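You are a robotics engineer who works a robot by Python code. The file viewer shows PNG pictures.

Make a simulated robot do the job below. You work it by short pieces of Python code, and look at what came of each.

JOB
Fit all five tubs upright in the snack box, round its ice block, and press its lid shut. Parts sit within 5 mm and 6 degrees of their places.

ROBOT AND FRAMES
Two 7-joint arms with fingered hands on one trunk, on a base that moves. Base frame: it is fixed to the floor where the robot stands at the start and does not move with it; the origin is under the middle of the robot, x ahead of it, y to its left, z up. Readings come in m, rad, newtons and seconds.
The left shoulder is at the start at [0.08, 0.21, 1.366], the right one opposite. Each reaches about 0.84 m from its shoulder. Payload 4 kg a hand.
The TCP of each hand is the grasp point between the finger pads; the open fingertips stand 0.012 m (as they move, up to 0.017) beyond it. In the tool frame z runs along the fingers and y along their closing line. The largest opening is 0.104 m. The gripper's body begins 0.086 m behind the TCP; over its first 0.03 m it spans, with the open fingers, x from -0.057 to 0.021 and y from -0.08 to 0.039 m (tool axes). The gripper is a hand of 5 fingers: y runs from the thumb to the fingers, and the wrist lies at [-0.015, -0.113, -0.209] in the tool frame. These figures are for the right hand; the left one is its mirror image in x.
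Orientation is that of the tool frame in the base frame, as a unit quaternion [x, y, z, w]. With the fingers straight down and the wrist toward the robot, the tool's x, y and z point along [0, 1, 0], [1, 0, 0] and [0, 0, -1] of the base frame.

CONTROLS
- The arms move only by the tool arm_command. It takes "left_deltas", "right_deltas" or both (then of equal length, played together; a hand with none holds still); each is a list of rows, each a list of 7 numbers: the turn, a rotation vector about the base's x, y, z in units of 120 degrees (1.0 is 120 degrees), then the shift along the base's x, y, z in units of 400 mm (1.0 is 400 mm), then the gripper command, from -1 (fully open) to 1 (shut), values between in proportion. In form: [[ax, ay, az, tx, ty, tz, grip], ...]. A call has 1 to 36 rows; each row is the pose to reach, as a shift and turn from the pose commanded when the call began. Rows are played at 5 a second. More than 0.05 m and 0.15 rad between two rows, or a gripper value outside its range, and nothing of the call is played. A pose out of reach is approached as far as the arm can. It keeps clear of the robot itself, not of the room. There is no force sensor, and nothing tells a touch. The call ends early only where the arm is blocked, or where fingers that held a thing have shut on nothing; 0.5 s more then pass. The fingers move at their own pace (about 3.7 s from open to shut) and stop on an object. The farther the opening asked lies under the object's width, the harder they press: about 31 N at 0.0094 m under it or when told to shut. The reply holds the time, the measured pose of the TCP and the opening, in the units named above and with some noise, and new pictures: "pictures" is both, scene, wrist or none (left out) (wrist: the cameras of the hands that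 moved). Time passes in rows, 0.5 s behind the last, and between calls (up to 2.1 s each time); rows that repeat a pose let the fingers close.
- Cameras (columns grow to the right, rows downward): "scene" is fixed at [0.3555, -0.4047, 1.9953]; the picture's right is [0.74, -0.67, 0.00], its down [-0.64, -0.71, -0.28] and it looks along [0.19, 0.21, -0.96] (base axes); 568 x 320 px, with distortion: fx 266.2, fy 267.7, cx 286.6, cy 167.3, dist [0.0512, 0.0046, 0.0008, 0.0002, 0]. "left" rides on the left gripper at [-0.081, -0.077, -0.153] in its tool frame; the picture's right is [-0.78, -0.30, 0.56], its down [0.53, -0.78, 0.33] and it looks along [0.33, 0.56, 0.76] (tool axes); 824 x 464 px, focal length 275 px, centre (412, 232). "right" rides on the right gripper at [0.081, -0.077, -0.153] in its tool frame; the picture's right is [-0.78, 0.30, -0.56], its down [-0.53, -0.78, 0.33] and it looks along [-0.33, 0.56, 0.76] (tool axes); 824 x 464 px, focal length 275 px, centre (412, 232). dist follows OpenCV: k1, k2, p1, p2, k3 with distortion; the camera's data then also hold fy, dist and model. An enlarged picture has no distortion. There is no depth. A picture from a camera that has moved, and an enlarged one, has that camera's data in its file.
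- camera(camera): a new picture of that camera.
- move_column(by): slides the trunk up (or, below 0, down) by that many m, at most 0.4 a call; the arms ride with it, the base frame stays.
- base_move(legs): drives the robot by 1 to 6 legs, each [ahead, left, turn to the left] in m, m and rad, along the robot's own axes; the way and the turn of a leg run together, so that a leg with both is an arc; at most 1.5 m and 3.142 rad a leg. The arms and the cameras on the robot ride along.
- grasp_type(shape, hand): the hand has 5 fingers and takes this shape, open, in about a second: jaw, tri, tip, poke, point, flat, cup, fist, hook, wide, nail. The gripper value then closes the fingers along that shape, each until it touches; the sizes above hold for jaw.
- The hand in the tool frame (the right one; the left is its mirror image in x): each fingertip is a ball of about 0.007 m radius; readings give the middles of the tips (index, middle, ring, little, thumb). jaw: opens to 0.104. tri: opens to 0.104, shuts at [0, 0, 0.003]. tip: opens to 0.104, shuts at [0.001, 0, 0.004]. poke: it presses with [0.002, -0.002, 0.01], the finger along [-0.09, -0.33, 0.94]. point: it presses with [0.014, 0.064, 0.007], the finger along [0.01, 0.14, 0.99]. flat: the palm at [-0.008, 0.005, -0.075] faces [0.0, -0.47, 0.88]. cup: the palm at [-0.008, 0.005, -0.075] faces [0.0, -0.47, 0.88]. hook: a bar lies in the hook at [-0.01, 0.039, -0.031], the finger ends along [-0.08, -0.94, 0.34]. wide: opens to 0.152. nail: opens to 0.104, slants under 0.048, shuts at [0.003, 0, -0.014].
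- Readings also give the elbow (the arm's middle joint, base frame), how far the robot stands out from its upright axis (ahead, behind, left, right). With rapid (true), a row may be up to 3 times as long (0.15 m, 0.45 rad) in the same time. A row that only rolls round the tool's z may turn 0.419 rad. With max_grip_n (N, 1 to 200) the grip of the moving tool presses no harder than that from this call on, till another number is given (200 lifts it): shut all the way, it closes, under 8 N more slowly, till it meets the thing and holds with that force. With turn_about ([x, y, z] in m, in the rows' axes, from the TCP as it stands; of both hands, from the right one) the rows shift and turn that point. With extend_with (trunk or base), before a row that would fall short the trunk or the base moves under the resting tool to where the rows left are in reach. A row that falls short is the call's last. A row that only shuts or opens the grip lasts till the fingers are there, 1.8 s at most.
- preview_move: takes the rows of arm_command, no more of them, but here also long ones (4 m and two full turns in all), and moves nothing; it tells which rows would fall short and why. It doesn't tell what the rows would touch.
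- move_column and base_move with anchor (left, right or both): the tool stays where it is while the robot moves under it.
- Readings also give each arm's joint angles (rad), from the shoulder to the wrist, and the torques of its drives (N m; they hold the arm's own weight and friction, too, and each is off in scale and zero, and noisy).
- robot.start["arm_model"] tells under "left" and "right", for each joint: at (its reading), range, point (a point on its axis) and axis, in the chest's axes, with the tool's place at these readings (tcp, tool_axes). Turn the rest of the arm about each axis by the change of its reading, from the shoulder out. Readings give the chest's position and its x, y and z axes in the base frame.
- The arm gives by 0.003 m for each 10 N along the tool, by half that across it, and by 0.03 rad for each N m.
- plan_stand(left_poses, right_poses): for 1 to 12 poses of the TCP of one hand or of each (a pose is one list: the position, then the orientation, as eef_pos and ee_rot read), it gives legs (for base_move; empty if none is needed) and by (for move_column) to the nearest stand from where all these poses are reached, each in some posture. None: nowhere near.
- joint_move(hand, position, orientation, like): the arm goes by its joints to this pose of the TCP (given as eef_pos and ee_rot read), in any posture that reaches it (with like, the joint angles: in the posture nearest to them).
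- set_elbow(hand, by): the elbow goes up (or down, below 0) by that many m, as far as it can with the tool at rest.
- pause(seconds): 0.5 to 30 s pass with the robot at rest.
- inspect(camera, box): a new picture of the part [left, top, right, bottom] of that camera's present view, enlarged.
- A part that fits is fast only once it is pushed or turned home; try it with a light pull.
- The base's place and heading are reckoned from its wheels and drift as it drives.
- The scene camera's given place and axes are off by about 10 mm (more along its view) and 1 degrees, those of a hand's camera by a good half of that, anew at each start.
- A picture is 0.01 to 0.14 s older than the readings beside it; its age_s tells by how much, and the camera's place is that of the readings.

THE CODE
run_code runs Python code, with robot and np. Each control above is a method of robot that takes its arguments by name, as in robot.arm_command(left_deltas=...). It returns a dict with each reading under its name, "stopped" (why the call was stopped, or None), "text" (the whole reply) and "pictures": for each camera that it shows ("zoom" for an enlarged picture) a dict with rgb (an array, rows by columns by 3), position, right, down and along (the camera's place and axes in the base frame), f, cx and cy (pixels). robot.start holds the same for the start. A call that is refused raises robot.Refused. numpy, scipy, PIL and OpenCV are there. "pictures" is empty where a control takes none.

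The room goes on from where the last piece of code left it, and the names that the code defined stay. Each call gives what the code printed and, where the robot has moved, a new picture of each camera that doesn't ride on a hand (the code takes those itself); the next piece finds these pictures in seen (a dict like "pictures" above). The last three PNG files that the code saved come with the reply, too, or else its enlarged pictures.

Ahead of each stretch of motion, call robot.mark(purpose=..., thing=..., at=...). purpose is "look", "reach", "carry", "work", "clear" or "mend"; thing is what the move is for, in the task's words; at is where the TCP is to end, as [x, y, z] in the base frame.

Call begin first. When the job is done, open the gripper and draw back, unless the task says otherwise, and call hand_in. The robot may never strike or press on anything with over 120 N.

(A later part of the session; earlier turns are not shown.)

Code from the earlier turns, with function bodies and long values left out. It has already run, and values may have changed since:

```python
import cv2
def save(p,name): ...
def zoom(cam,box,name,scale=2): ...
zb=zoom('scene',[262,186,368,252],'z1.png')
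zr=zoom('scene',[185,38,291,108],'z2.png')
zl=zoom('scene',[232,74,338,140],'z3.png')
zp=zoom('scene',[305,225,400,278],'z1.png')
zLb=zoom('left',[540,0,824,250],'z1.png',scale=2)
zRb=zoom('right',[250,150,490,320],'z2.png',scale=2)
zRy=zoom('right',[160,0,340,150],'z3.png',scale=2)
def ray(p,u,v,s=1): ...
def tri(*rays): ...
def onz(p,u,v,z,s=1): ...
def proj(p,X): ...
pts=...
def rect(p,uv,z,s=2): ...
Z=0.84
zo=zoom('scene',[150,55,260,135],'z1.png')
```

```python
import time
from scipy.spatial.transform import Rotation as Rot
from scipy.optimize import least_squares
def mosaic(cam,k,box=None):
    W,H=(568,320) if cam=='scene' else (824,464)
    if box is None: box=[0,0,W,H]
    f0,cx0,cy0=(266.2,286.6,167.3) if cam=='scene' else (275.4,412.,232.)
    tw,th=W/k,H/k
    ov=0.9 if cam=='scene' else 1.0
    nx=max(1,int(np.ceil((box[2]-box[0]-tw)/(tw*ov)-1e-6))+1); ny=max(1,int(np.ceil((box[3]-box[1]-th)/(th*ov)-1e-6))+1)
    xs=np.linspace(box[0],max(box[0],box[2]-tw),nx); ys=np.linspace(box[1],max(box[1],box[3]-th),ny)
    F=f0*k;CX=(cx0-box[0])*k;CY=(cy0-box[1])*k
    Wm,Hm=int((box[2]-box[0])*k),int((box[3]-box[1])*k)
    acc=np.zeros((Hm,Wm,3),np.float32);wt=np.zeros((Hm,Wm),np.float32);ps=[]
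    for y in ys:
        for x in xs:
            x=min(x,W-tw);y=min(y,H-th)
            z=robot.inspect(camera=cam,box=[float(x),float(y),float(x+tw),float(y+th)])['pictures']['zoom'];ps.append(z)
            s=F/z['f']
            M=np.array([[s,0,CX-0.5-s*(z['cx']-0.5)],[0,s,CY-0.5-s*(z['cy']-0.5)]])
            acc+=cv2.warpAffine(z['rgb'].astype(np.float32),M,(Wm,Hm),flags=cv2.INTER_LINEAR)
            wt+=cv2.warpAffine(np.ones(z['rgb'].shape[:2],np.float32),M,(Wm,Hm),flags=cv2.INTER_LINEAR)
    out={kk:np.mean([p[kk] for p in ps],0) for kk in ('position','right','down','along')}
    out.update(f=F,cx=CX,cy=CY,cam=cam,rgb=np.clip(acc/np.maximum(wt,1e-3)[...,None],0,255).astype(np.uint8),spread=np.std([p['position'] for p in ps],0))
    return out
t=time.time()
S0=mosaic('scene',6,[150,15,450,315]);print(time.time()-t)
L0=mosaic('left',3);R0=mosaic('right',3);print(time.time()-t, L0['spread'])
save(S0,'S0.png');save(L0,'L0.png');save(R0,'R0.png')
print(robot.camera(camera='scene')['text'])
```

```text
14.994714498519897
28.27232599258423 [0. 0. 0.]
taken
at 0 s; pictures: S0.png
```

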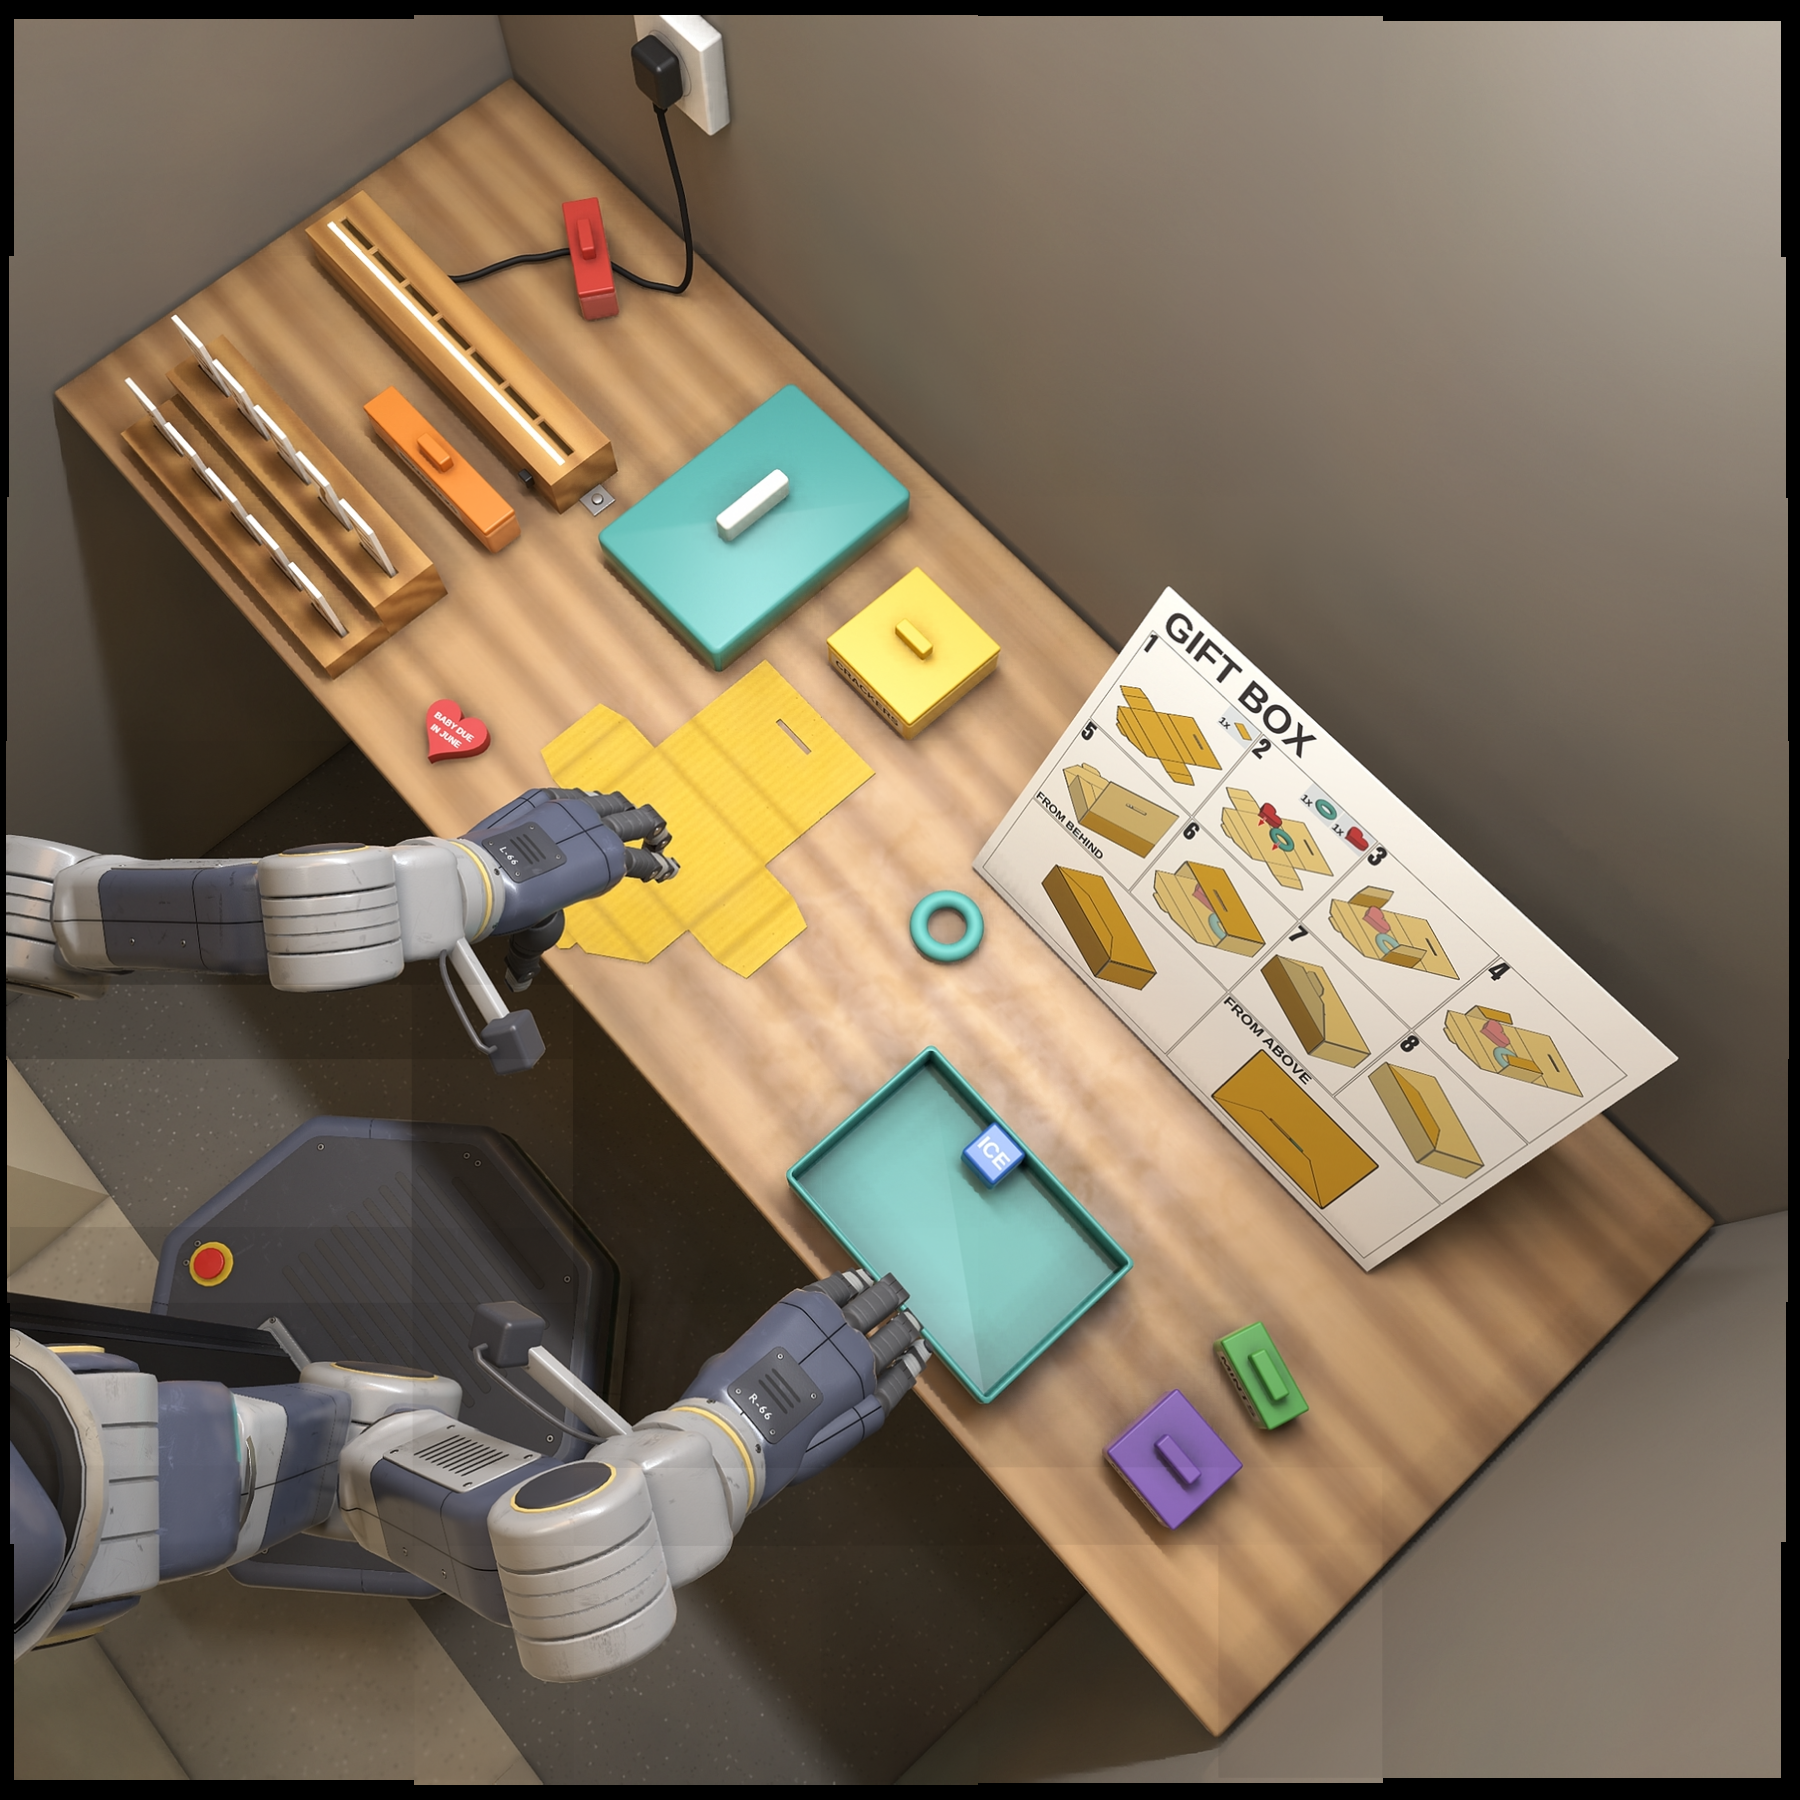

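```python
lib=r'''
import numpy as np, cv2
from PIL import Image
from scipy.spatial.transform import Rotation as Rot
from scipy.optimize import least_squares
from scipy.ndimage import map_coordinates
CAL={'scene':np.zeros(6),'left':np.zeros(6),'right':np.zeros(6)}
EP={0:np.zeros(3)}
def camR(p): return np.c_[p['right'],p['down'],p['along']]
def orth(R):
    u,_,v=np.linalg.svd(R);return u@v
def epT(e):
    return Rot.from_rotvec([0,0,e[2]]).as_matrix(),np.array([e[0],e[1],0.])
def cor(p,cal=None,ep=None,nz=None):
    c=CAL[p['cam']] if cal is None else cal
    if nz is None: nz=p.get('nz',np.zeros(6))
    c=c+nz
    if 'R0' not in p: p['R0']=orth(camR(p))
    R=p['R0'];o=np.array(p['position'])+R@c[:3];R=R@Rot.from_rotvec(c[3:]).as_matrix()
    if p['cam']!='scene':
        A,t=epT(EP[p.get('ep',0)] if ep is None else ep);R=A@R;o=A@o+t
    return dict(position=o,right=R[:,0],down=R[:,1],along=R[:,2],f=p['f'],cx=p['cx'],cy=p['cy'],rgb=p['rgb'],cam=p['cam'])
def rectify(q,O,U,V,w,h,res,img=None):
    K=np.array([[q['f'],0,q['cx']-.5],[0,q['f'],q['cy']-.5],[0,0,1]])
    H=K@camR(q).T@np.c_[np.array(U)*res,np.array(V)*res,np.array(O)-q['position']]
    return cv2.warpPerspective(q['rgb'] if img is None else img,H,(w,h),flags=cv2.INTER_LINEAR|cv2.WARP_INVERSE_MAP)
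def gray(p):
    if 'g' not in p: p['g']=cv2.GaussianBlur(p['rgb'].astype(np.float32),(0,0),0.6)
    return p['g']
def match(pa,pb,X,U,V,half=0.012,search=0.006,res=0.0005):
    qa,qb=cor(pa),cor(pb)
    n=int(half/res);m=n+int(search/res)
    if (X-qb['position'])@qb['along']<0.05: return None
    cs=proj(qb,np.array([X+a*half*U+b*half*V for a in(-1,1) for b in (-1,1)]))
    Hh,Ww=pb['rgb'].shape[:2]
    if cs.min()<2 or cs[:,0].max()>Ww-2 or cs[:,1].max()>Hh-2: return None
    A=rectify(qa,X-n*res*(U+V),U,V,2*n+1,2*n+1,res,gray(pa));B=rectify(qb,X-m*res*(U+V),U,V,2*m+1,2*m+1,res,gray(pb))
    A=cv2.GaussianBlur(A,(0,0),1.2);B=cv2.GaussianBlur(B,(0,0),1.2)
    C=cv2.matchTemplate(B,A,cv2.TM_CCOEFF_NORMED)
    j,i=np.unravel_index(C.argmax(),C.shape)
    if min(i,j)==0 or max(i,j)==C.shape[0]-1: return None
    di=.5*(C[j,i-1]-C[j,i+1])/(C[j,i-1]-2*C[j,i]+C[j,i+1]);dj=.5*(C[j-1,i]-C[j+1,i])/(C[j-1,i]-2*C[j,i]+C[j+1,i])
    d=np.array([i+di-(m-n),j+dj-(m-n)])*res
    return proj(qb,X+d[0]*U+d[1]*V)[0],float(C[j,i]),d
'''
open('lib1.py','w').write(lib);exec(lib)
for p in (zb,zr,zl,zp,zo): p['cam']='scene'
zLb['cam']='left';zRb['cam']='right';zRy['cam']='right'
Image.fromarray(R0['rgb'][:800,600:1800]).save('a.png')
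Image.fromarray(L0['rgb'][:1100,900:2100]).save('b.png')
```

```text
at 0 s; pictures: a.png, b.png
```

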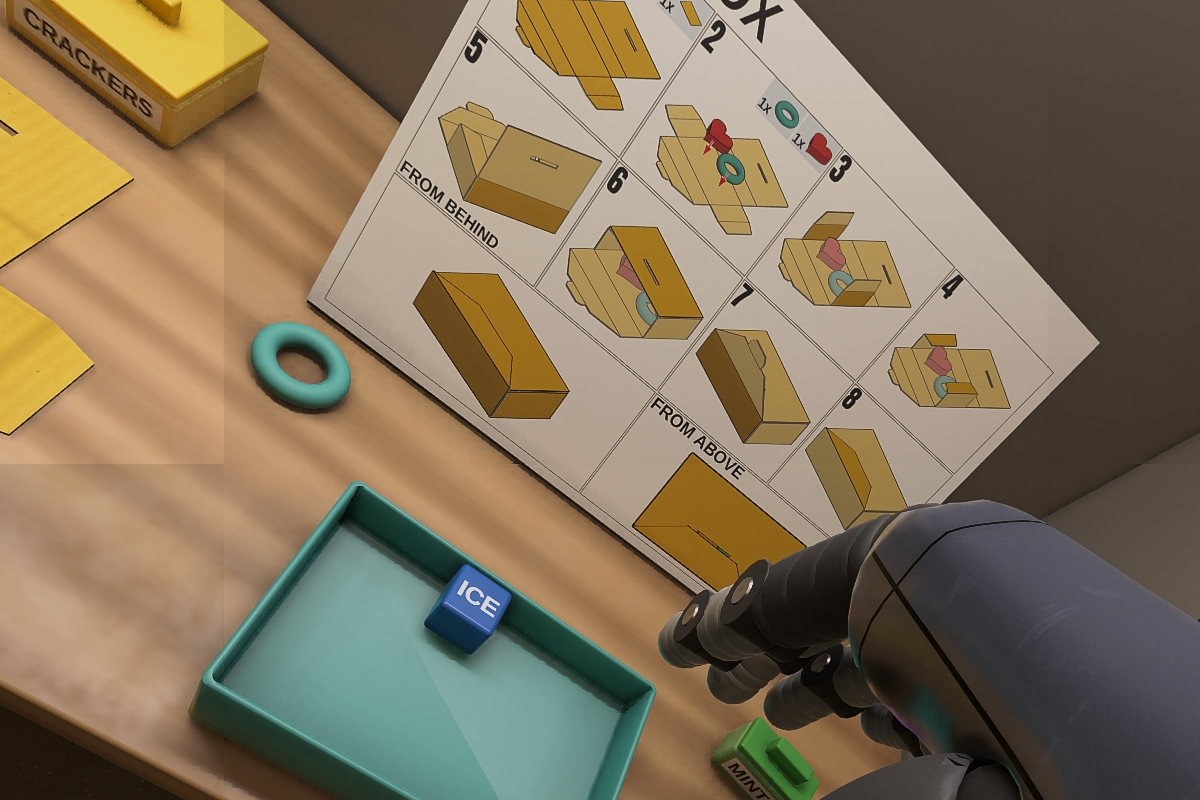

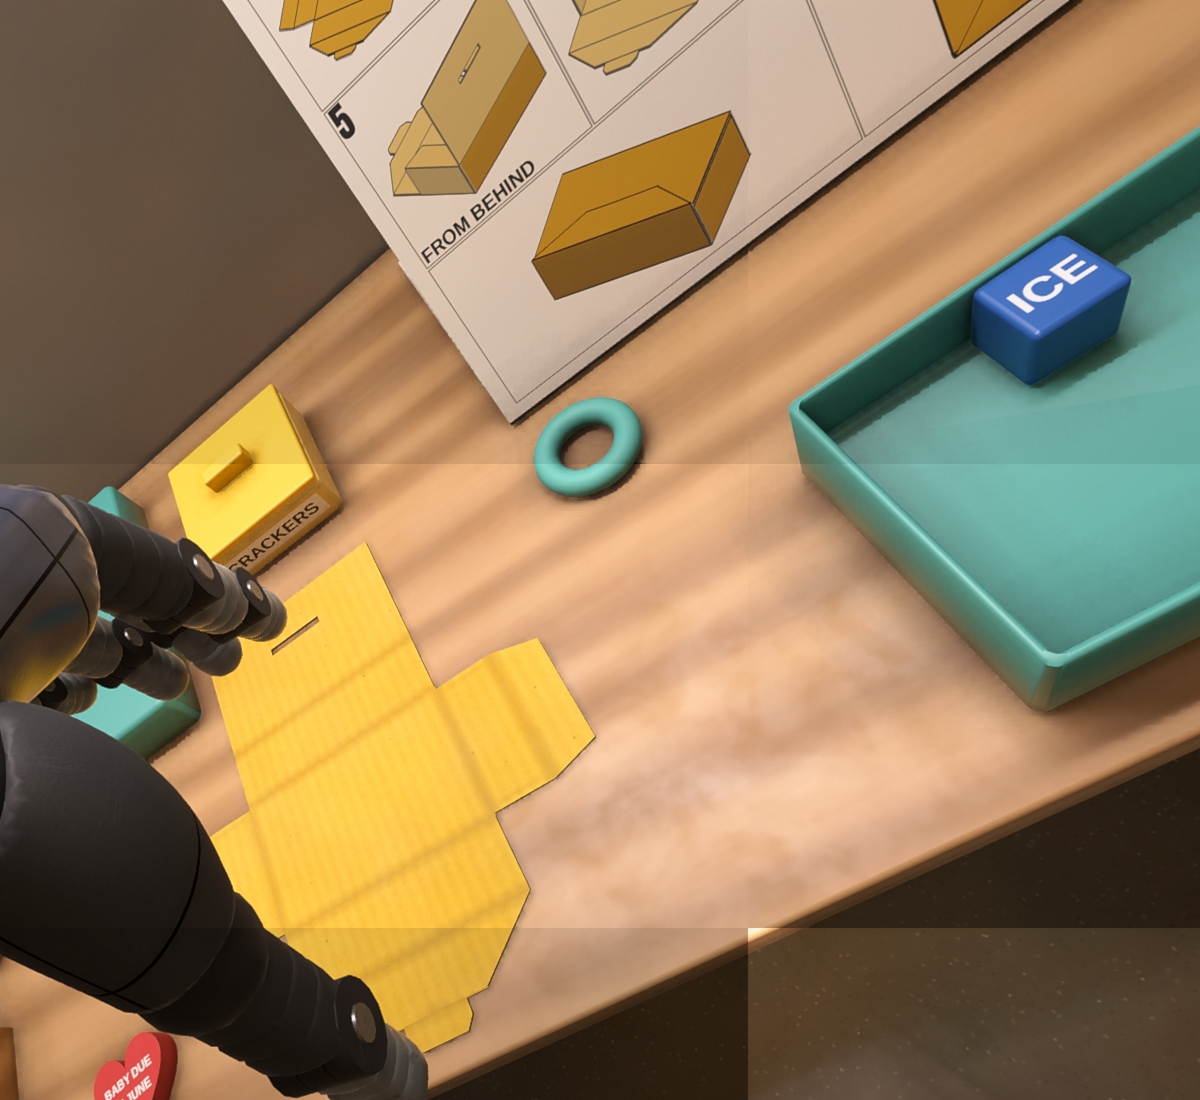

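```python
lib=r'''
from scipy.sparse import lil_matrix
VIEWS={}
OBS=[]   # (point name, view name, u, v, sigma px)
PT={}
PLANE={} # point name -> group (equal z)
EXTRA=[] # (view, X known in world, u, v, sigma)
def BA(verbose=True):
    names=sorted({o[0] for o in OBS});names=[n for n in names if sum(o[0]==n for o in OBS)>=2]
    pi={n:i for i,n in enumerate(names)}
    obs=[o for o in OBS if o[0] in pi]
    vs=sorted({o[1] for o in obs});hv=[v for v in vs if VIEWS[v]['cam']!='scene']
    eps=sorted({VIEWS[v].get('ep',0) for v in hv}-{0})
    for n in names:
        if n not in PT: PT[n]=tri(*[ray(cor(VIEWS[o[1]]),o[2],o[3]) for o in obs if o[0]==n])[0]
    cams=['scene','left','right']
    x0=np.concatenate([CAL[c] for c in cams]+[VIEWS[v].get('nz',np.zeros(6)) for v in hv]+[EP[e] for e in eps]+[PT[n] for n in names])
    a=18;b=a+6*len(hv);c_=b+3*len(eps)
    byv={v:(np.array([pi[o[0]] for o in obs if o[1]==v]),np.array([o[2:5] for o in obs if o[1]==v])) for v in vs}
    groups={}
    for n in names:
        if n in PLANE: groups.setdefault(PLANE[n],[]).append(pi[n])
    def res(x,split=False):
        P=x[c_:].reshape(-1,3);out=[];d={}
        for v in vs:
            p=VIEWS[v];ci=cams.index(p['cam'])
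            nz=x[a+6*hv.index(v):a+6*hv.index(v)+6] if v in hv else np.zeros(6)
            e=p.get('ep',0);ep=x[b+3*eps.index(e):b+3*eps.index(e)+3] if e in eps else np.zeros(3)
            q=cor(p,x[6*ci:6*ci+6],ep,nz);ii,uv=byv[v]
            r=(proj(q,P[ii])-uv[:,:2]);d[v]=r
            r=r/uv[:,2:3];nr=np.linalg.norm(r,axis=1,keepdims=True)+1e-9
            out.append((r*np.sqrt(np.log1p((nr/2)**2))*2/nr).ravel())
        if split: return d
        out.append(x[:6]/np.array([.007,.007,.012,.012,.012,.012]))
        out.append(x[6:18]/np.tile([.004,.004,.006,.007,.007,.007],2))
        out.append(x[a:b]/np.tile([.0004]*3+[.0012]*3,len(hv)))
        if eps: out.append(x[b:c_]/np.tile([.03,.03,.03],len(eps)))
        for g,ii in groups.items(): out.append((P[ii,2]-P[ii,2].mean())/0.0004)
        return np.concatenate(out)
    r0=res(x0);Sp=lil_matrix((len(r0),len(x0)),dtype=int);k=0
    for v in vs:
        p=VIEWS[v];ci=cams.index(p['cam']);ii,_=byv[v];n=2*len(ii)
        Sp[k:k+n,6*ci:6*ci+6]=1
        if v in hv:
            Sp[k:k+n,a+6*hv.index(v):a+6*hv.index(v)+6]=1
            e=p.get('ep',0)
            if e in eps: Sp[k:k+n,b+3*eps.index(e):b+3*eps.index(e)+3]=1
        for j,i in enumerate(ii): Sp[k+2*j:k+2*j+2,c_+3*i:c_+3*i+3]=1
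        k+=n
    for i in range(c_): Sp[k+i,i]=1
    k+=c_
    for g,ii in groups.items():
        for i in ii: Sp[k:k+len(ii),c_+3*i+2]=1
        k+=len(ii)
    from scipy.optimize._numdiff import approx_derivative, group_columns
    Sp=Sp.tocsr();gr=group_columns(Sp)
    x=x0.copy();lam=1e-6;r=r0
    for it in range(40):
        J=approx_derivative(res,x,method='2-point',abs_step=1e-7,sparsity=(Sp,gr),f0=r)
        Hs=(J.T@J).toarray();g=J.T@r
        for _ in range(8):
            dx=-np.linalg.solve(Hs+lam*np.diag(np.diag(Hs)),g);rn=res(x+dx)
            if rn@rn<r@r: break
            lam*=10
        else: break
        imp=r@r-rn@rn;x=x+dx;r=rn;lam=max(lam/10,1e-10)
        if imp<1e-2: break
    sd=np.sqrt(np.diag(np.linalg.inv(Hs)))
    for i,c in enumerate(cams): CAL[c]=x[6*i:6*i+6]
    for i,v in enumerate(hv): VIEWS[v]['nz']=x[a+6*i:a+6*i+6]
    for i,e in enumerate(eps): EP[e]=x[b+3*i:b+3*i+3]
    for n in names: PT[n]=x[c_+3*pi[n]:c_+3*pi[n]+3]
    if verbose:
        for i,c in enumerate(cams): print(c,CAL[c],'+-',sd[6*i:6*i+6])
        for e in eps: print('ep',e,EP[e])
        for v,rr in res(x,True).items(): print(v,len(rr),'med px',np.median(np.linalg.norm(rr,axis=1)).round(2),'nz',VIEWS[v].get('nz'))
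        for g,ii in groups.items(): print(g,'z',np.mean([PT[names[i]][2] for i in ii]).round(4),'sd',sd[c_+3*ii[0]:c_+3*ii[0]+3])
'''
open('lib2.py','w').write(lib);exec(lib)
VIEWS.update(S0=S0,L0=L0,R0=R0)
man={'pBL':[(973,868),(512,423),(308,300)],'pTR':[(1678,1058),None,(1099,343)],
'pA':[(1212,1096),(955,57),(633,526)],'pB':[(1041,882),(532,260),(413,303)],'pC':[(1156,971),(730,112),(568,391)],
'pD':[(1179,827),(527,40),(602,159)],
'c1':[(875,773),(367,543),(133,180)],'c2':[(807,926),(538,639),(93,365)],'c3':[(746,977),(595,737),(9,434)],
'bFL':[(931,1049),(796,407),(357,485)],'bNL':[(790,1175),(1052,659),(208,679)],'rg':[(947,926),(588,446),(301,365)]}
for n,(s,l,r) in man.items():
    OBS.append((n,'S0',s[0],s[1],1.5))
    if l: OBS.append((n,'L0',l[0]+900,l[1],1.5))
    OBS.append((n,'R0',r[0]+600,r[1],1.5))
for n in('c1','c2','c3'):PLANE[n]='card'
BA()
for n in man: print(n,PT[n])
```

```text
scene [-0.0048 -0.0023 -0.0078  0.0177 -0.0225  0.0026] +- [0.0061 0.0055 0.0111 0.0053 0.0059 0.0053]
left [ 0.0037  0.003  -0.0054 -0.0002  0.0119 -0.0004] +- [0.0032 0.0032 0.0044 0.0056 0.0057 0.0049]
right [ 0.0012 -0.0048  0.0062  0.006  -0.0002  0.0034] +- [0.0031 0.0031 0.004  0.0051 0.0052 0.0048]
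L0 11 med px 0.6 nz [ 0.      0.     -0.     -0.      0.0003 -0.    ]
R0 12 med px 0.48 nz [ 0.     -0.      0.      0.0002 -0.      0.0001]
S0 12 med px 0.66 nz None
card z 0.8292 sd [0.0079 0.005  0.0091]
pBL [ 0.6908 -0.1595  0.8354]
pTR [ 0.8345 -0.5694  1.0946]
pA [ 0.6948 -0.4086  0.8478]
pB [ 0.7093 -0.2114  0.871 ]
pC [ 0.7182 -0.3183  0.8868]
pD [ 0.7835 -0.2629  0.9466]
c1 [ 0.6891 -0.05    0.8292]
c2 [ 0.5644 -0.1092  0.8292]
c3 [ 0.5029 -0.1088  0.8292]
bFL [ 0.5605 -0.2502  0.8785]
bNL [ 0.4257 -0.2497  0.876 ]
rg [ 0.6419 -0.1826  0.8381]
at 0 s; pictures: none, as the robot has not moved
```

```python
def planefit(P):
    c=P.mean(0);n=np.linalg.svd(P-c)[2][2];n*=np.sign(n[2]);return c,n
def posterplane():
    c,n=planefit(np.array([PT[k] for k in PT if k[0]=='p']))
    U=np.cross([0,0,1],n);U/=np.linalg.norm(U);return c,n,U,np.cross(n,U)
g=cv2.cvtColor(S0['rgb'],cv2.COLOR_RGB2GRAY)
m=np.zeros_like(g);cv2.fillPoly(m,[np.array([(1000,865),(1172,615),(1640,1058),(1368,1240)])],255)
fp=cv2.goodFeaturesToTrack(g,60,0.03,38,mask=m,blockSize=9)[:,0]+.5
FEAT={}
for i,(u,v) in enumerate(fp): FEAT['p%d'%i]=(u,v,'poster')
for i,(u,v) in enumerate([(875,773),(807,926),(746,977),(766,660),(766,864),(689,930),(649,963),(655,748),(601,704),(541,750),(779,722),(809,751),(583,953)]): FEAT['k%d'%i]=(u,v,'card');PLANE['k%d'%i]='card'
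FEAT['ice']=(994,1153,0.044);FEAT['heart']=(455,731,0.012);FEAT['screw']=(597,499,0.003)
def featX(n):
    u,v,k=FEAT[n];q=cor(S0);o,d=ray(q,u,v)
    ex,ey=np.eye(3)[:2]
    zt=np.mean([PT[a][2] for a in PT if PLANE.get(a)=='card'])
    if k=='poster':
        c,nn,U,V=posterplane();return o+d*((c-o)@nn)/(d@nn),U,V
    if k=='card': return onz(q,u,v,zt),ex,ey
    return onz(q,u,v,PT[n][2] if n in PT else zt+k),ex,ey
def addview(vn,search=0.005,thr=0.85,gate=None):
    global OBS
    OBS[:]=[o for o in OBS if not(o[1]==vn and o[0] in FEAT)]
    got=[]
    for n in FEAT:
        X,U,V=featX(n);r=match(S0,VIEWS[vn],X,U,V,half=0.011 if n=='ice' else 0.013,search=search)
        if r and r[1]>thr and (gate is None or np.linalg.norm(r[2])<gate): OBS.append((n,vn,r[0][0],r[0][1],0.6));got.append((n,r[2]))
    print(vn,len(got),[n for n,_ in got if n[0]!='p'],'median shift',np.median([d for _,d in got],0) if got else None)
for n,(u,v,k) in FEAT.items(): OBS.append((n,'S0',u,v,0.5))
addview('L0');addview('R0');BA()
zt=PT['k0'][2]-0.001;Z=zt+0.042
print('box');rect(cor(zb),[(473,40),(798,390),(563,610),(244,245)],Z+.005)
print('ice');rect(cor(zb),[(579,159),(628,211),(577,259),(527,209)],Z)
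print('red');rect(cor(zr),[(617,81),(671,71),(697,214),(641,222)],Z)
print('orange');rect(cor(zr),[(309,396),(352,364),(541,556),(497,591)],Z)
print('yellow');rect(cor(zl),[(742,336),(880,467),(727,592),(593,458)],Z)
print('lid');rect(cor(zl),[(539,35),(734,216),(416,480),(219,288)],Z)
print('purple');rect(cor(zp),[(500,274),(635,430),(493,560),(357,402)],Z)
print('green');rect(cor(zp),[(669,138),(768,316),(686,358),(589,178)],Z)
print('table');print(rect(cor(S0),[(55,392),(513,79),(1714,1224),(1217,1738)],zt,1))
print(PT.get('ice'),PT.get('heart'))
```

```text
L0 12 ['k0', 'k1', 'k2', 'k4', 'k5', 'k6', 'k7', 'k12', 'ice', 'heart'] median shift [0.    0.001]
R0 21 ['k1', 'k2', 'k4', 'k5', 'k6', 'k7', 'k12', 'ice'] median shift [0.0002 0.0014]
scene [-0.0071 -0.0051 -0.0083  0.0148 -0.0222  0.0012] +- [0.0053 0.0044 0.0108 0.004  0.0049 0.0047]
left [ 0.0045  0.0025 -0.0059 -0.0014  0.0112  0.0013] +- [0.0029 0.0029 0.0042 0.0041 0.0043 0.0043]
right [ 0.0012 -0.0046  0.0066  0.0059 -0.0029  0.0048] +- [0.0029 0.0029 0.0038 0.0039 0.0037 0.0042]
L0 23 med px 0.27 nz [ 0.      0.     -0.     -0.      0.0003  0.    ]
R0 33 med px 0.28 nz [ 0.     -0.      0.      0.0002 -0.0001  0.0001]
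S0 35 med px 0.17 nz None
card z 0.8341 sd [0.007  0.0045 0.0077]
box
 centre [ 0.4904 -0.3504  0.8801] sides [0.2019 0.1349 0.2004 0.1345] ang [-90.2 179.5  89.7   0.1]
ice
 centre [ 0.5418 -0.3342  0.8751] sides [0.0305 0.0306 0.0301 0.0318] ang [ -89.7 -179.4   92.4    1.4]
red
 centre [0.8189 0.4612 0.8751] sides [0.0306 0.0974 0.0309 0.0958] ang [ -29.9 -120.9  147.1   59. ]
orange
 centre [0.5951 0.3823 0.8751] sides [0.0292 0.1612 0.0299 0.1616] ang [   0.7  -89.2 -178.6   90.6]
yellow
 centre [ 0.7686 -0.0027  0.8751] sides [0.0961 0.0981 0.0946 0.0973] ang [-89.4 179.3  90.1   0.1]
lid
 centre [0.7527 0.167  0.8751] sides [0.1437 0.2101 0.1446 0.2122] ang [ -89.2 -179.1   91.6    0.7]
purple
 centre [ 0.4905 -0.5618  0.8751] sides [0.0642 0.0635 0.0642 0.0643] ang [-91.9 177.5  88.8  -2.5]
green
 centre [ 0.574  -0.5644  0.8751] sides [0.064  0.0312 0.0641 0.0308] ang [-105.7  163.6   74.   -16.6]
table
 centre [ 0.6473 -0.0121  0.8331] sides [0.5034 1.3951 0.5047 1.3975] ang [ -0.6 -90.2 179.7  89.7]
[[ 0.3986  0.6885  0.8331]
 [ 0.9019  0.6835  0.8331]
 [ 0.8966 -0.7116  0.8331]
 [ 0.392  -0.7089  0.8331]]
[ 0.5406 -0.334   0.8811] [0.4597 0.1956 0.845 ]
at 0 s; pictures: none, as the robot has not moved
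```

```python
RT0=np.array([[0,1,0],[1,0,0],[0,0,-1.]])
def Rt(yaw): return Rot.from_euler('z',yaw,degrees=True).as_matrix()@RT0
def pose(x,y,z,yaw): return [x,y,z]+[float(a) for a in Rot.from_matrix(Rt(yaw)).as_quat()]
def ps(name,**k):
    try:
        r=robot.plan_stand(**k);print(name,r['text'])
    except Exception as e: print(name,'ERR',e)
zz=0.885
def two(x,y,yaw,h=0.09): return [pose(x,y,zz,yaw),pose(x,y,zz+h,yaw)]
ps('R purple green',right_poses=two(.49,-.562,-2)+two(.574,-.564,-16)+two(.54,-.285,0)+two(.49,-.318,0))
ps('R +yellow',right_poses=two(.49,-.562,-2)+two(.574,-.564,-16)+two(.54,-.285,0)+two(.49,-.318,0)+two(.769,0,0)+two(.507,-.4,0))
ps('L yellow',left_poses=two(.769,0,0)+two(.507,-.4,0))
ps('L yellow90',left_poses=two(.769,0,0)+two(.507,-.4,-90))
ps('L orange',left_poses=two(.595,.382,0)+two(.441,-.367,0))
ps('L red',left_poses=two(.819,.461,-31)+two(.474,-.268,-90))
ps('L lid',left_poses=two(.753,.167,-90)+two(.49,-.35,0))
ps('R lid',right_poses=two(.753,.167,90)+two(.49,-.35,0))
ps('L all',left_poses=two(.595,.382,0)+two(.441,-.367,0)+two(.819,.461,-31)+two(.474,-.268,-90)+two(.753,.167,-90)+two(.49,-.35,0))
```

```text
R purple green legs: [[0.075, -0.075, 0.0]]
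by: 0.0
R +yellow legs: [[0.15, 0.0, 0.0]]
by: -0.2
L yellow legs: [[0.15, -0.15, 0.0]]
by: -0.2
L yellow90 legs: [[0.15, -0.15, 0.0]]
by: -0.1
L orange legs: [[0.075, -0.15, 0.0]]
by: -0.2
L red legs: [[0.225, 0.075, 0.0], [0.0, 0.0, -0.262]]
by: -0.2
L lid legs: [[0.225, -0.075, 0.0], [0.0, 0.0, -0.262]]
by: -0.1
R lid legs: [[0.3, 0.225, 0.0]]
by: 0.0
L all legs: [[0.225, 0.0, 0.0], [0.0, 0.0, -0.524]]
by: -0.2
at 0 s; pictures: scene
```

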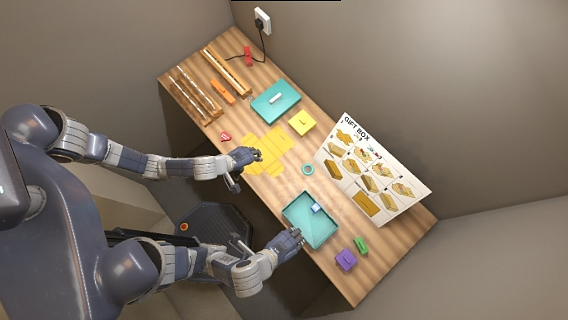

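```python
SB=mosaic('scene',3,[0,90,300,320]);save(SB,'a.png')
lib=r'''
AM=robot.start['arm_model']
def fk(h,q):
    m=AM[h];R=np.eye(3);t=np.zeros(3);P=[];A=[]
    for i in range(7):
        p=np.array(m['point'][i]);a=np.array(m['axis'][i]);a=a/np.linalg.norm(a)
        P.append(R@p+t);A.append(R@a)
        Ri=cv2.Rodrigues(a*(q[i]-m['at'][i]))[0]
        t=R@(p-Ri@p)+t;R=R@Ri
    return R@np.array(m['tcp'])+t,R@np.array(m['tool_axes']).T,np.array(P),np.array(A)
def ik(h,p,R,q0,marg=0.05,iters=80,centre=0.0):
    rg=np.array(AM[h]['range']);lo,hi=rg[:,0]+marg,rg[:,1]-marg;q=np.clip(np.array(q0,float),lo,hi)
    for it in range(iters):
        t,Rr,P,A=fk(h,q);e=np.r_[p-t,0.3*cv2.Rodrigues(R@Rr.T)[0].ravel()]
        if np.linalg.norm(e)<2e-4: break
        J=np.r_[np.cross(A,t-P).T,0.3*A.T];free=np.ones(7)
        for _ in range(3):
            Jf=J*free;dq=Jf.T@np.linalg.solve(Jf@Jf.T+1e-4*np.eye(6),e)
            bad=((q<=lo+1e-6)&(dq<0))|((q>=hi-1e-6)&(dq>0))
            if not bad.any():break
            free[bad]=0
        dq*=min(1,0.3/(np.abs(dq).max()+1e-9));q=np.clip(q+dq,lo,hi)
    return q,np.linalg.norm(e)
'''
open('lib3.py','w').write(lib);exec(lib)
for h in('left','right'):
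    t,R,P,A=fk(h,AM[h]['at']);print(h,np.linalg.norm(P[3]-P[1]),np.linalg.norm(P[5]-P[3]),R.T@(P[5]-t))
    for e in (0.035,0.3,0.6,2.5):
        q=np.array(AM[h]['at']);q[3]=e;t,R,P,A=fk(h,q);print(e,np.linalg.norm(P[5]-P[1]))
```

```text
left 0.30065298934153306 0.3006669586103535 [ 0.015  -0.1135 -0.2092]
0.035 0.5991936226366821
0.3 0.5872666496273004
0.6 0.561358557025311
2.5 0.1512002300084696
right 0.3006383375419709 0.3006343626400681 [-0.015  -0.1135 -0.2092]
0.035 0.5991501292407977
0.3 0.5872296828999306
0.6 0.5613297544723438
2.5 0.15122967351968553
at 0 s; pictures: a.png
```

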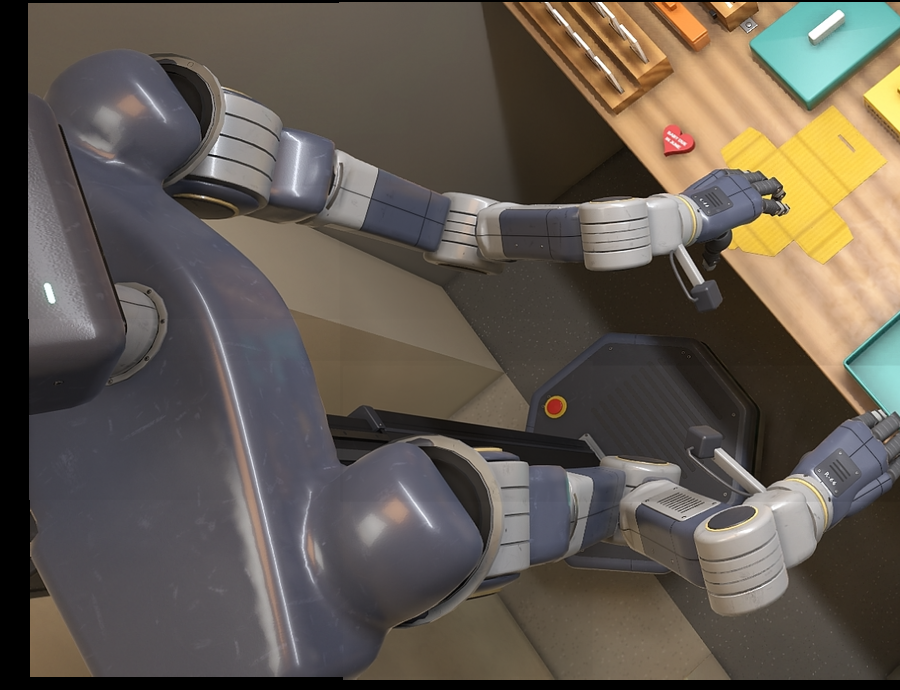

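```python
def chestT(bx,by,hd,dz): return Rot.from_euler('z',hd).as_matrix(),np.array([bx,by,1.366+dz])
rng=np.random.default_rng(0)
def sols(h,st,p,yaw,n=25):
    Rc,tc=chestT(*st);out=[];rg=np.array(AM[h]['range'])
    for k in range(n):
        q0=np.array(AM[h]['at'])+(rng.normal(0,.6,7) if k else 0)
        q,e=ik(h,Rc.T@(np.array(p)-tc),Rc.T@Rt(yaw),q0)
        if e<1e-3:
            P=fk(h,q)[2]@Rc.T+tc
            out.append((np.min(np.minimum(q-rg[:,0],rg[:,1]-q)),q,P[3],k))
    return out
T=[('right','purple',(.49,-.562),-2),('right','purple>',(.49,-.318),0),('right','green',(.574,-.564),-16),('right','green>',(.54,-.285),0),
('right','yel',(.769,0),0),('right','yel>',(.507,-.4),0),('left','yel',(.769,0),0),('left','yel>',(.507,-.4),0),('left','or',(.595,.382),0),('left','or>',(.441,-.367),0),('left','red',(.819,.461),-31),('left','red>',(.474,-.268),-90),('left','lid',(.753,.167),-90),('left','lid>',(.49,-.35),0)]
for st in [(0.225,0,-0.524,-0.1)]:
    print(st)
    for h,n,xy,yaw in T:
        s=sols(h,st,(*xy,.888),yaw)
        if not s: print(h,n,'none');continue
        b=max(s,key=lambda a:a[0]);print(h,n,len(s),'best',round(b[0],2),b[1].round(2),b[2].round(2),'| near',s[0][3],round(s[0][0],2),s[0][1].round(2),s[0][2].round(2))
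q=cor(zo)
print('rack base',onz(q,562,577,zt,2),onz(q,717,463,zt,2))
for z in (0.86,0.87,0.88,0.89): print(z,onz(q,697,421,z,2),onz(q,619,483,z,2),onz(q,645,435,z,2))
for z in (0.92,0.93,0.94,0.95): print(z,onz(q,616,385,z,2),onz(q,576,338,z,2))
print('lamp',onz(q,872,355,zt,2),onz(q,945,298,zt,2),onz(q,825,308,zt+.02,2))
```

```text
(0.225, 0, -0.524, -0.1)
right purple 25 best 0.69 [ 1.18  0.66 -0.98  1.39  0.95 -1.26 -0.7 ] [ 0.15 -0.39  1.02] | near 0 0.47 [ 0.47  0.48  0.13  1.39  0.5  -1.54 -1.01] [ 0.26 -0.32  0.99]
right purple> 24 best 0.52 [-0.6  -0.13  0.56  2.05  0.35 -1.35 -0.44] [ 0.13 -0.21  0.97] | near 0 0.52 [ 0.15 -0.11 -0.12  2.05  0.32 -1.38 -0.52] [ 0.15 -0.19  0.97]
right green 24 best 0.82 [ 0.73  0.62 -0.61  1.27  0.59 -1.19 -0.4 ] [ 0.23 -0.38  1.01] | near 0 0.71 [ 0.31  0.56  0.06  1.27  0.34 -1.3  -0.62] [ 0.28 -0.32  1.  ]
right green> 25 best 0.62 [-1.24  0.01  1.05  1.95  0.2  -1.34 -0.31] [ 0.17 -0.21  0.97] | near 0 0.62 [ 0.04  0.   -0.24  1.95  0.2  -1.34 -0.31] [ 0.17 -0.21  0.97]
right yel 24 best 0.76 [-0.84  0.86 -0.23  0.8  -0.15 -1.08  0.56] [ 0.39 -0.16  1.06] | near 0 0.76 [-0.71  0.91 -0.58  0.8   0.06 -1.08  0.68] [ 0.41 -0.19  1.07]
right yel> 25 best 0.6 [ 1.07  0.17 -0.92  1.85  0.51 -1.41 -0.58] [ 0.17 -0.26  0.97] | near 0 0.54 [ 0.24  0.11 -0.01  1.84  0.43 -1.47 -0.7 ] [ 0.2  -0.23  0.97]
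left yel 24 best 0.74 [-1.07  0.39  1.38  1.83 -0.47 -1.24  0.09] [0.38 0.03 0.99] | near 0 0.64 [-0.1   0.13  0.18  1.83 -0.29 -1.37  0.42] [0.41 0.13 0.97]
left yel> 24 best 0.56 [-1.27  0.99  0.67  0.65 -1.19 -1.45  1.46] [ 0.33 -0.09  1.09] | near 0 0.39 [-1.    0.94 -0.18  0.65 -0.5  -1.62  1.61] [ 0.41 -0.09  1.07]
left or 18 best 0.35 [-0.15 -0.8   1.34  1.9   1.12 -1.09 -0.58] [0.21 0.26 1.06] | near 0 0.06 [-0.26 -1.1   1.19  1.9   1.25 -0.8  -0.44] [0.19 0.32 1.14]
left or> 25 best 0.45 [-0.77  1.39 -1.96  0.86  1.17 -1.56  2.28] [ 0.5  -0.14  1.22] | near 0 0.23 [-1.1   0.82 -0.21  0.86 -0.49 -1.78  1.68] [ 0.39 -0.06  1.05]
left red 25 best 0.46 [ 1.35  0.86  0.08  0.8   0.57 -1.55 -1.41] [0.54 0.3  1.05] | near 0 0.39 [ 1.11  0.94  0.75  0.8   0.06 -1.62 -1.62] [0.6  0.26 1.08]
left red> 25 best 0.74 [ 0.08  0.33 -1.01  1.75  0.32 -1.27 -0.04] [0.48 0.12 0.98] | near 0 0.69 [-0.52  0.21 -0.27  1.75  0.21 -1.32 -0.23] [0.42 0.11 0.97]
left lid 24 best 0.31 [-1.56 -0.73  1.98  1.42  1.31 -1.63 -1.4 ] [0.48 0.32 1.04] | near 0 0.05 [ 1.1   0.47 -0.32  1.42  0.83 -1.96 -1.58] [0.5  0.21 0.99]
left lid> 25 best 0.44 [-1.38  0.8   0.6   0.99 -1.05 -1.57  1.37] [ 0.32 -0.04  1.04] | near 0 0.25 [-0.99  0.74 -0.2   0.99 -0.52 -1.76  1.57] [ 0.41 -0.04  1.03]
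rack base [0.4149 0.3061 0.8331] [0.5315 0.3038 0.8331]
0.86 [0.5358 0.3183 0.86  ] [0.4756 0.3167 0.86  ] [0.5067 0.332  0.86  ]
0.87 [0.5341 0.312  0.87  ] [0.4746 0.3105 0.87  ] [0.5054 0.3256 0.87  ]
0.88 [0.5325 0.3058 0.88  ] [0.4735 0.3042 0.88  ] [0.504  0.3192 0.88  ]
0.89 [0.5309 0.2995 0.89  ] [0.4724 0.298  0.89  ] [0.5026 0.3128 0.89  ]
0.92 [0.5057 0.3308 0.92  ] [0.5071 0.3713 0.92  ]
0.93 [0.5043 0.3241 0.93  ] [0.5056 0.3642 0.93  ]
0.94 [0.5029 0.3174 0.94  ] [0.5042 0.3572 0.94  ]
0.95 [0.5015 0.3107 0.95  ] [0.5028 0.3501 0.95  ]
lamp [0.6492 0.298  0.8331] [0.7087 0.2987 0.8331] [0.6434 0.3314 0.8531]
at 0 s; pictures: none, as the robot has not moved
```

```python
ST={}
def show(r,keys=None):
    ST.update({k:v for k,v in r.items() if k not in('pictures','text')})
    print('t',r.get('time_s'),'stopped',r['stopped'], '|', r['text'].split('\n')[0][:300])
    for h in('left','right'):
        if h+'_eef_pos' in r:
            e=Rot.from_matrix(Rot.from_quat(r[h+'_ee_rot']).as_matrix()@RT0.T).as_euler('xyz',degrees=True)
            print(' ',h,np.array(r[h+'_eef_pos']),e.round(2),'w',r[h+'_gripper_width'],'q',np.round(r.get(h+'_joint angles',0),2),'elb',np.round(r.get(h+'_elbow',0),2))
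    print('  base',r.get('robot x, y, heading'),'chest',r.get('chest position'))
robot.mark(purpose='reach',thing='green tub',at=[0.574,-0.564,0.888])
r=robot.base_move(legs=[[0.2198,0.0589,-0.524]]);show(r);print(r['text'])
```

```text
t 2.5 stopped None | time_s: 2.5
  left [ 0.5622 -0.2694  1.0476] [  0.16   0.04 -29.84] w 0.1035 q [-0.67  0.42 -0.23  1.71 -0.4  -1.69  0.76] elb [0.44 0.04 1.08]
  right [ 0.3419 -0.4821  1.1096] [  0.06   0.1  -29.9 ] w 0.1037 q [ 0.59  0.24  0.29  2.25  0.46 -2.   -0.58] elb [ 0.22 -0.27  1.07]
  base [0.2292, -0.0021, -0.519] chest [0.2293, -0.0036, 1.3661]
time_s: 2.5
left_eef_pos: [0.5622, -0.2694, 1.0476]
left_ee_rot: [0.865, 0.501, 0.001, -0.001]
left_gripper_width: 0.1035
left_shape: jaw
left_fingertips: [[-0.0059, 0.0581, 0.0027], [0.0112, 0.0595, 0.0038], [0.0275, 0.0597, 0.0001], [0.0437, 0.0568, -0.0182], [-0.0002, -0.0589, 0.0017]]
left_joint angles: [-0.674, 0.421, -0.227, 1.712, -0.403, -1.686, 0.764]
left_joint torques: [-0.36, 8.74, -0.37, 4.78, -0.65, 0.58, -0.09]
left_elbow: [0.445, 0.0438, 1.0817]
right_eef_pos: [0.3419, -0.4821, 1.1096]
right_ee_rot: [0.866, 0.501, 0.0, -0.001]
right_gripper_width: 0.1037
right_shape: jaw
right_fingertips: [[0.0061, 0.058, 0.0029], [-0.0112, 0.0591, 0.0042], [-0.0283, 0.0597, 0.0], [-0.0432, 0.0568, -0.019], [-0.0001, -0.0589, 0.0023]]
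right_joint angles: [0.588, 0.243, 0.286, 2.25, 0.461, -2.0, -0.583]
right_joint torques: [0.68, 5.35, 0.23, 3.82, 0.46, 0.55, -0.05]
right_elbow: [0.2198, -0.2658, 1.0719]
trunk travel left (down, up): [-0.741, 0.099]
robot x, y, heading: [0.2292, -0.0021, -0.519]
stands out: [0.5, 0.27, 0.3, 0.424]
chest position: [0.2293, -0.0036, 1.3661]
chest axes: [[0.8672, -0.4979, -0.0022], [0.4979, 0.8672, 0.0009], [0.0015, -0.0019, 1.0]]
at 2 s; pictures: scene
```

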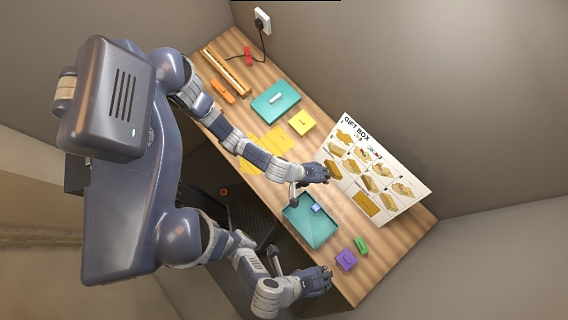

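```python
EP[1]=np.zeros(3)
for p in (L0,R0,zLb,zRb,zRy): p['ep']=1
def view(name,cam,k=3,box=None):
    p=mosaic(cam,k,box);VIEWS[name]=p
    if cam!='scene':
        p['tcp']=np.array(ST[cam+'_eef_pos']);p['Rt']=Rot.from_quat(ST[cam+'_ee_rot']).as_matrix();p['tips']=np.array(ST[cam+'_fingertips'])
    return p
def small(p,name,s=0.5):
    im=Image.fromarray(p['rgb']);im.resize((int(im.width*s),int(im.height*s)),Image.LANCZOS).save(name)
L1=view('L1','left');R1=view('R1','right');small(L1,'a.png');small(R1,'b.png')
addview('L1',0.012);addview('R1',0.012);BA()
for v in('L0','R0','L1','R1'): addview(v,0.003,0.75)
BA()
```

```text
L1 37 ['k0', 'k1', 'k4', 'k10', 'k11', 'ice'] median shift [0.0013 0.0011]
R1 13 ['ice'] median shift [-0.0024  0.0003]
scene [-0.0026 -0.0032 -0.0048  0.0166 -0.0256 -0.0031] +- [0.0039 0.0041 0.0108 0.0031 0.0031 0.0047]
left [ 0.003   0.0032 -0.0059 -0.0021  0.0114  0.0026] +- [0.0028 0.0028 0.0042 0.0031 0.0033 0.0037]
right [ 0.0011 -0.0044  0.0064  0.0052 -0.0043  0.0065] +- [0.0029 0.0029 0.0037 0.0034 0.0025 0.0039]
ep 1 [ 0.0009 -0.0047  0.0059]
L0 23 med px 0.33 nz [ 0.0004 -0.0001 -0.0002  0.0001  0.0012  0.0005]
L1 37 med px 0.13 nz [-0.0003  0.0001  0.0002 -0.0002 -0.0008 -0.0004]
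R0 33 med px 0.26 nz [-0.0003 -0.0003  0.      0.0008 -0.0009 -0.0001]
R1 13 med px 0.16 nz [ 0.0003  0.0003 -0.     -0.0007  0.0008  0.0003]
S0 57 med px 0.16 nz None
card z 0.8356 sd [0.0061 0.0053 0.008 ]
L0 19 ['k0', 'k1', 'k2', 'k4', 'k5', 'k6', 'k7', 'k11', 'k12', 'ice', 'heart'] median shift [0.0001 0.0001]
R0 55 ['k0', 'k1', 'k2', 'k4', 'k5', 'k6', 'k7', 'k10', 'k11', 'k12', 'ice'] median shift [0.0001 0.0006]
L1 38 ['k0', 'k1', 'k4', 'k10', 'k11', 'ice'] median shift [0.0001 0.0003]
R1 12 ['ice'] median shift [-0.     -0.0001]
scene [-0.0032 -0.0029 -0.0052  0.017  -0.0249 -0.0033] +- [0.0035 0.004  0.0107 0.0027 0.0026 0.0046]
left [ 0.003   0.003  -0.0059 -0.002   0.0108  0.0025] +- [0.0028 0.0028 0.0042 0.003  0.0029 0.0037]
right [ 0.0009 -0.0044  0.0065  0.0057 -0.0039  0.0068] +- [0.0029 0.0029 0.0037 0.0032 0.0024 0.0038]
ep 1 [ 0.0009 -0.0047  0.0056]
L0 30 med px 0.23 nz [ 0.0004 -0.0001 -0.0002  0.0002  0.0011  0.0006]
L1 38 med px 0.09 nz [-0.0003  0.0001  0.0002 -0.0002 -0.0008 -0.0005]
R0 67 med px 0.09 nz [-0.0003 -0.0003  0.      0.0009 -0.0009 -0.0002]
R1 12 med px 0.09 nz [ 0.0003  0.0003 -0.     -0.0007  0.0008  0.0004]
S0 72 med px 0.1 nz None
card z 0.8357 sd [0.006  0.0053 0.0079]
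at 2 s; pictures: a.png, b.png
```

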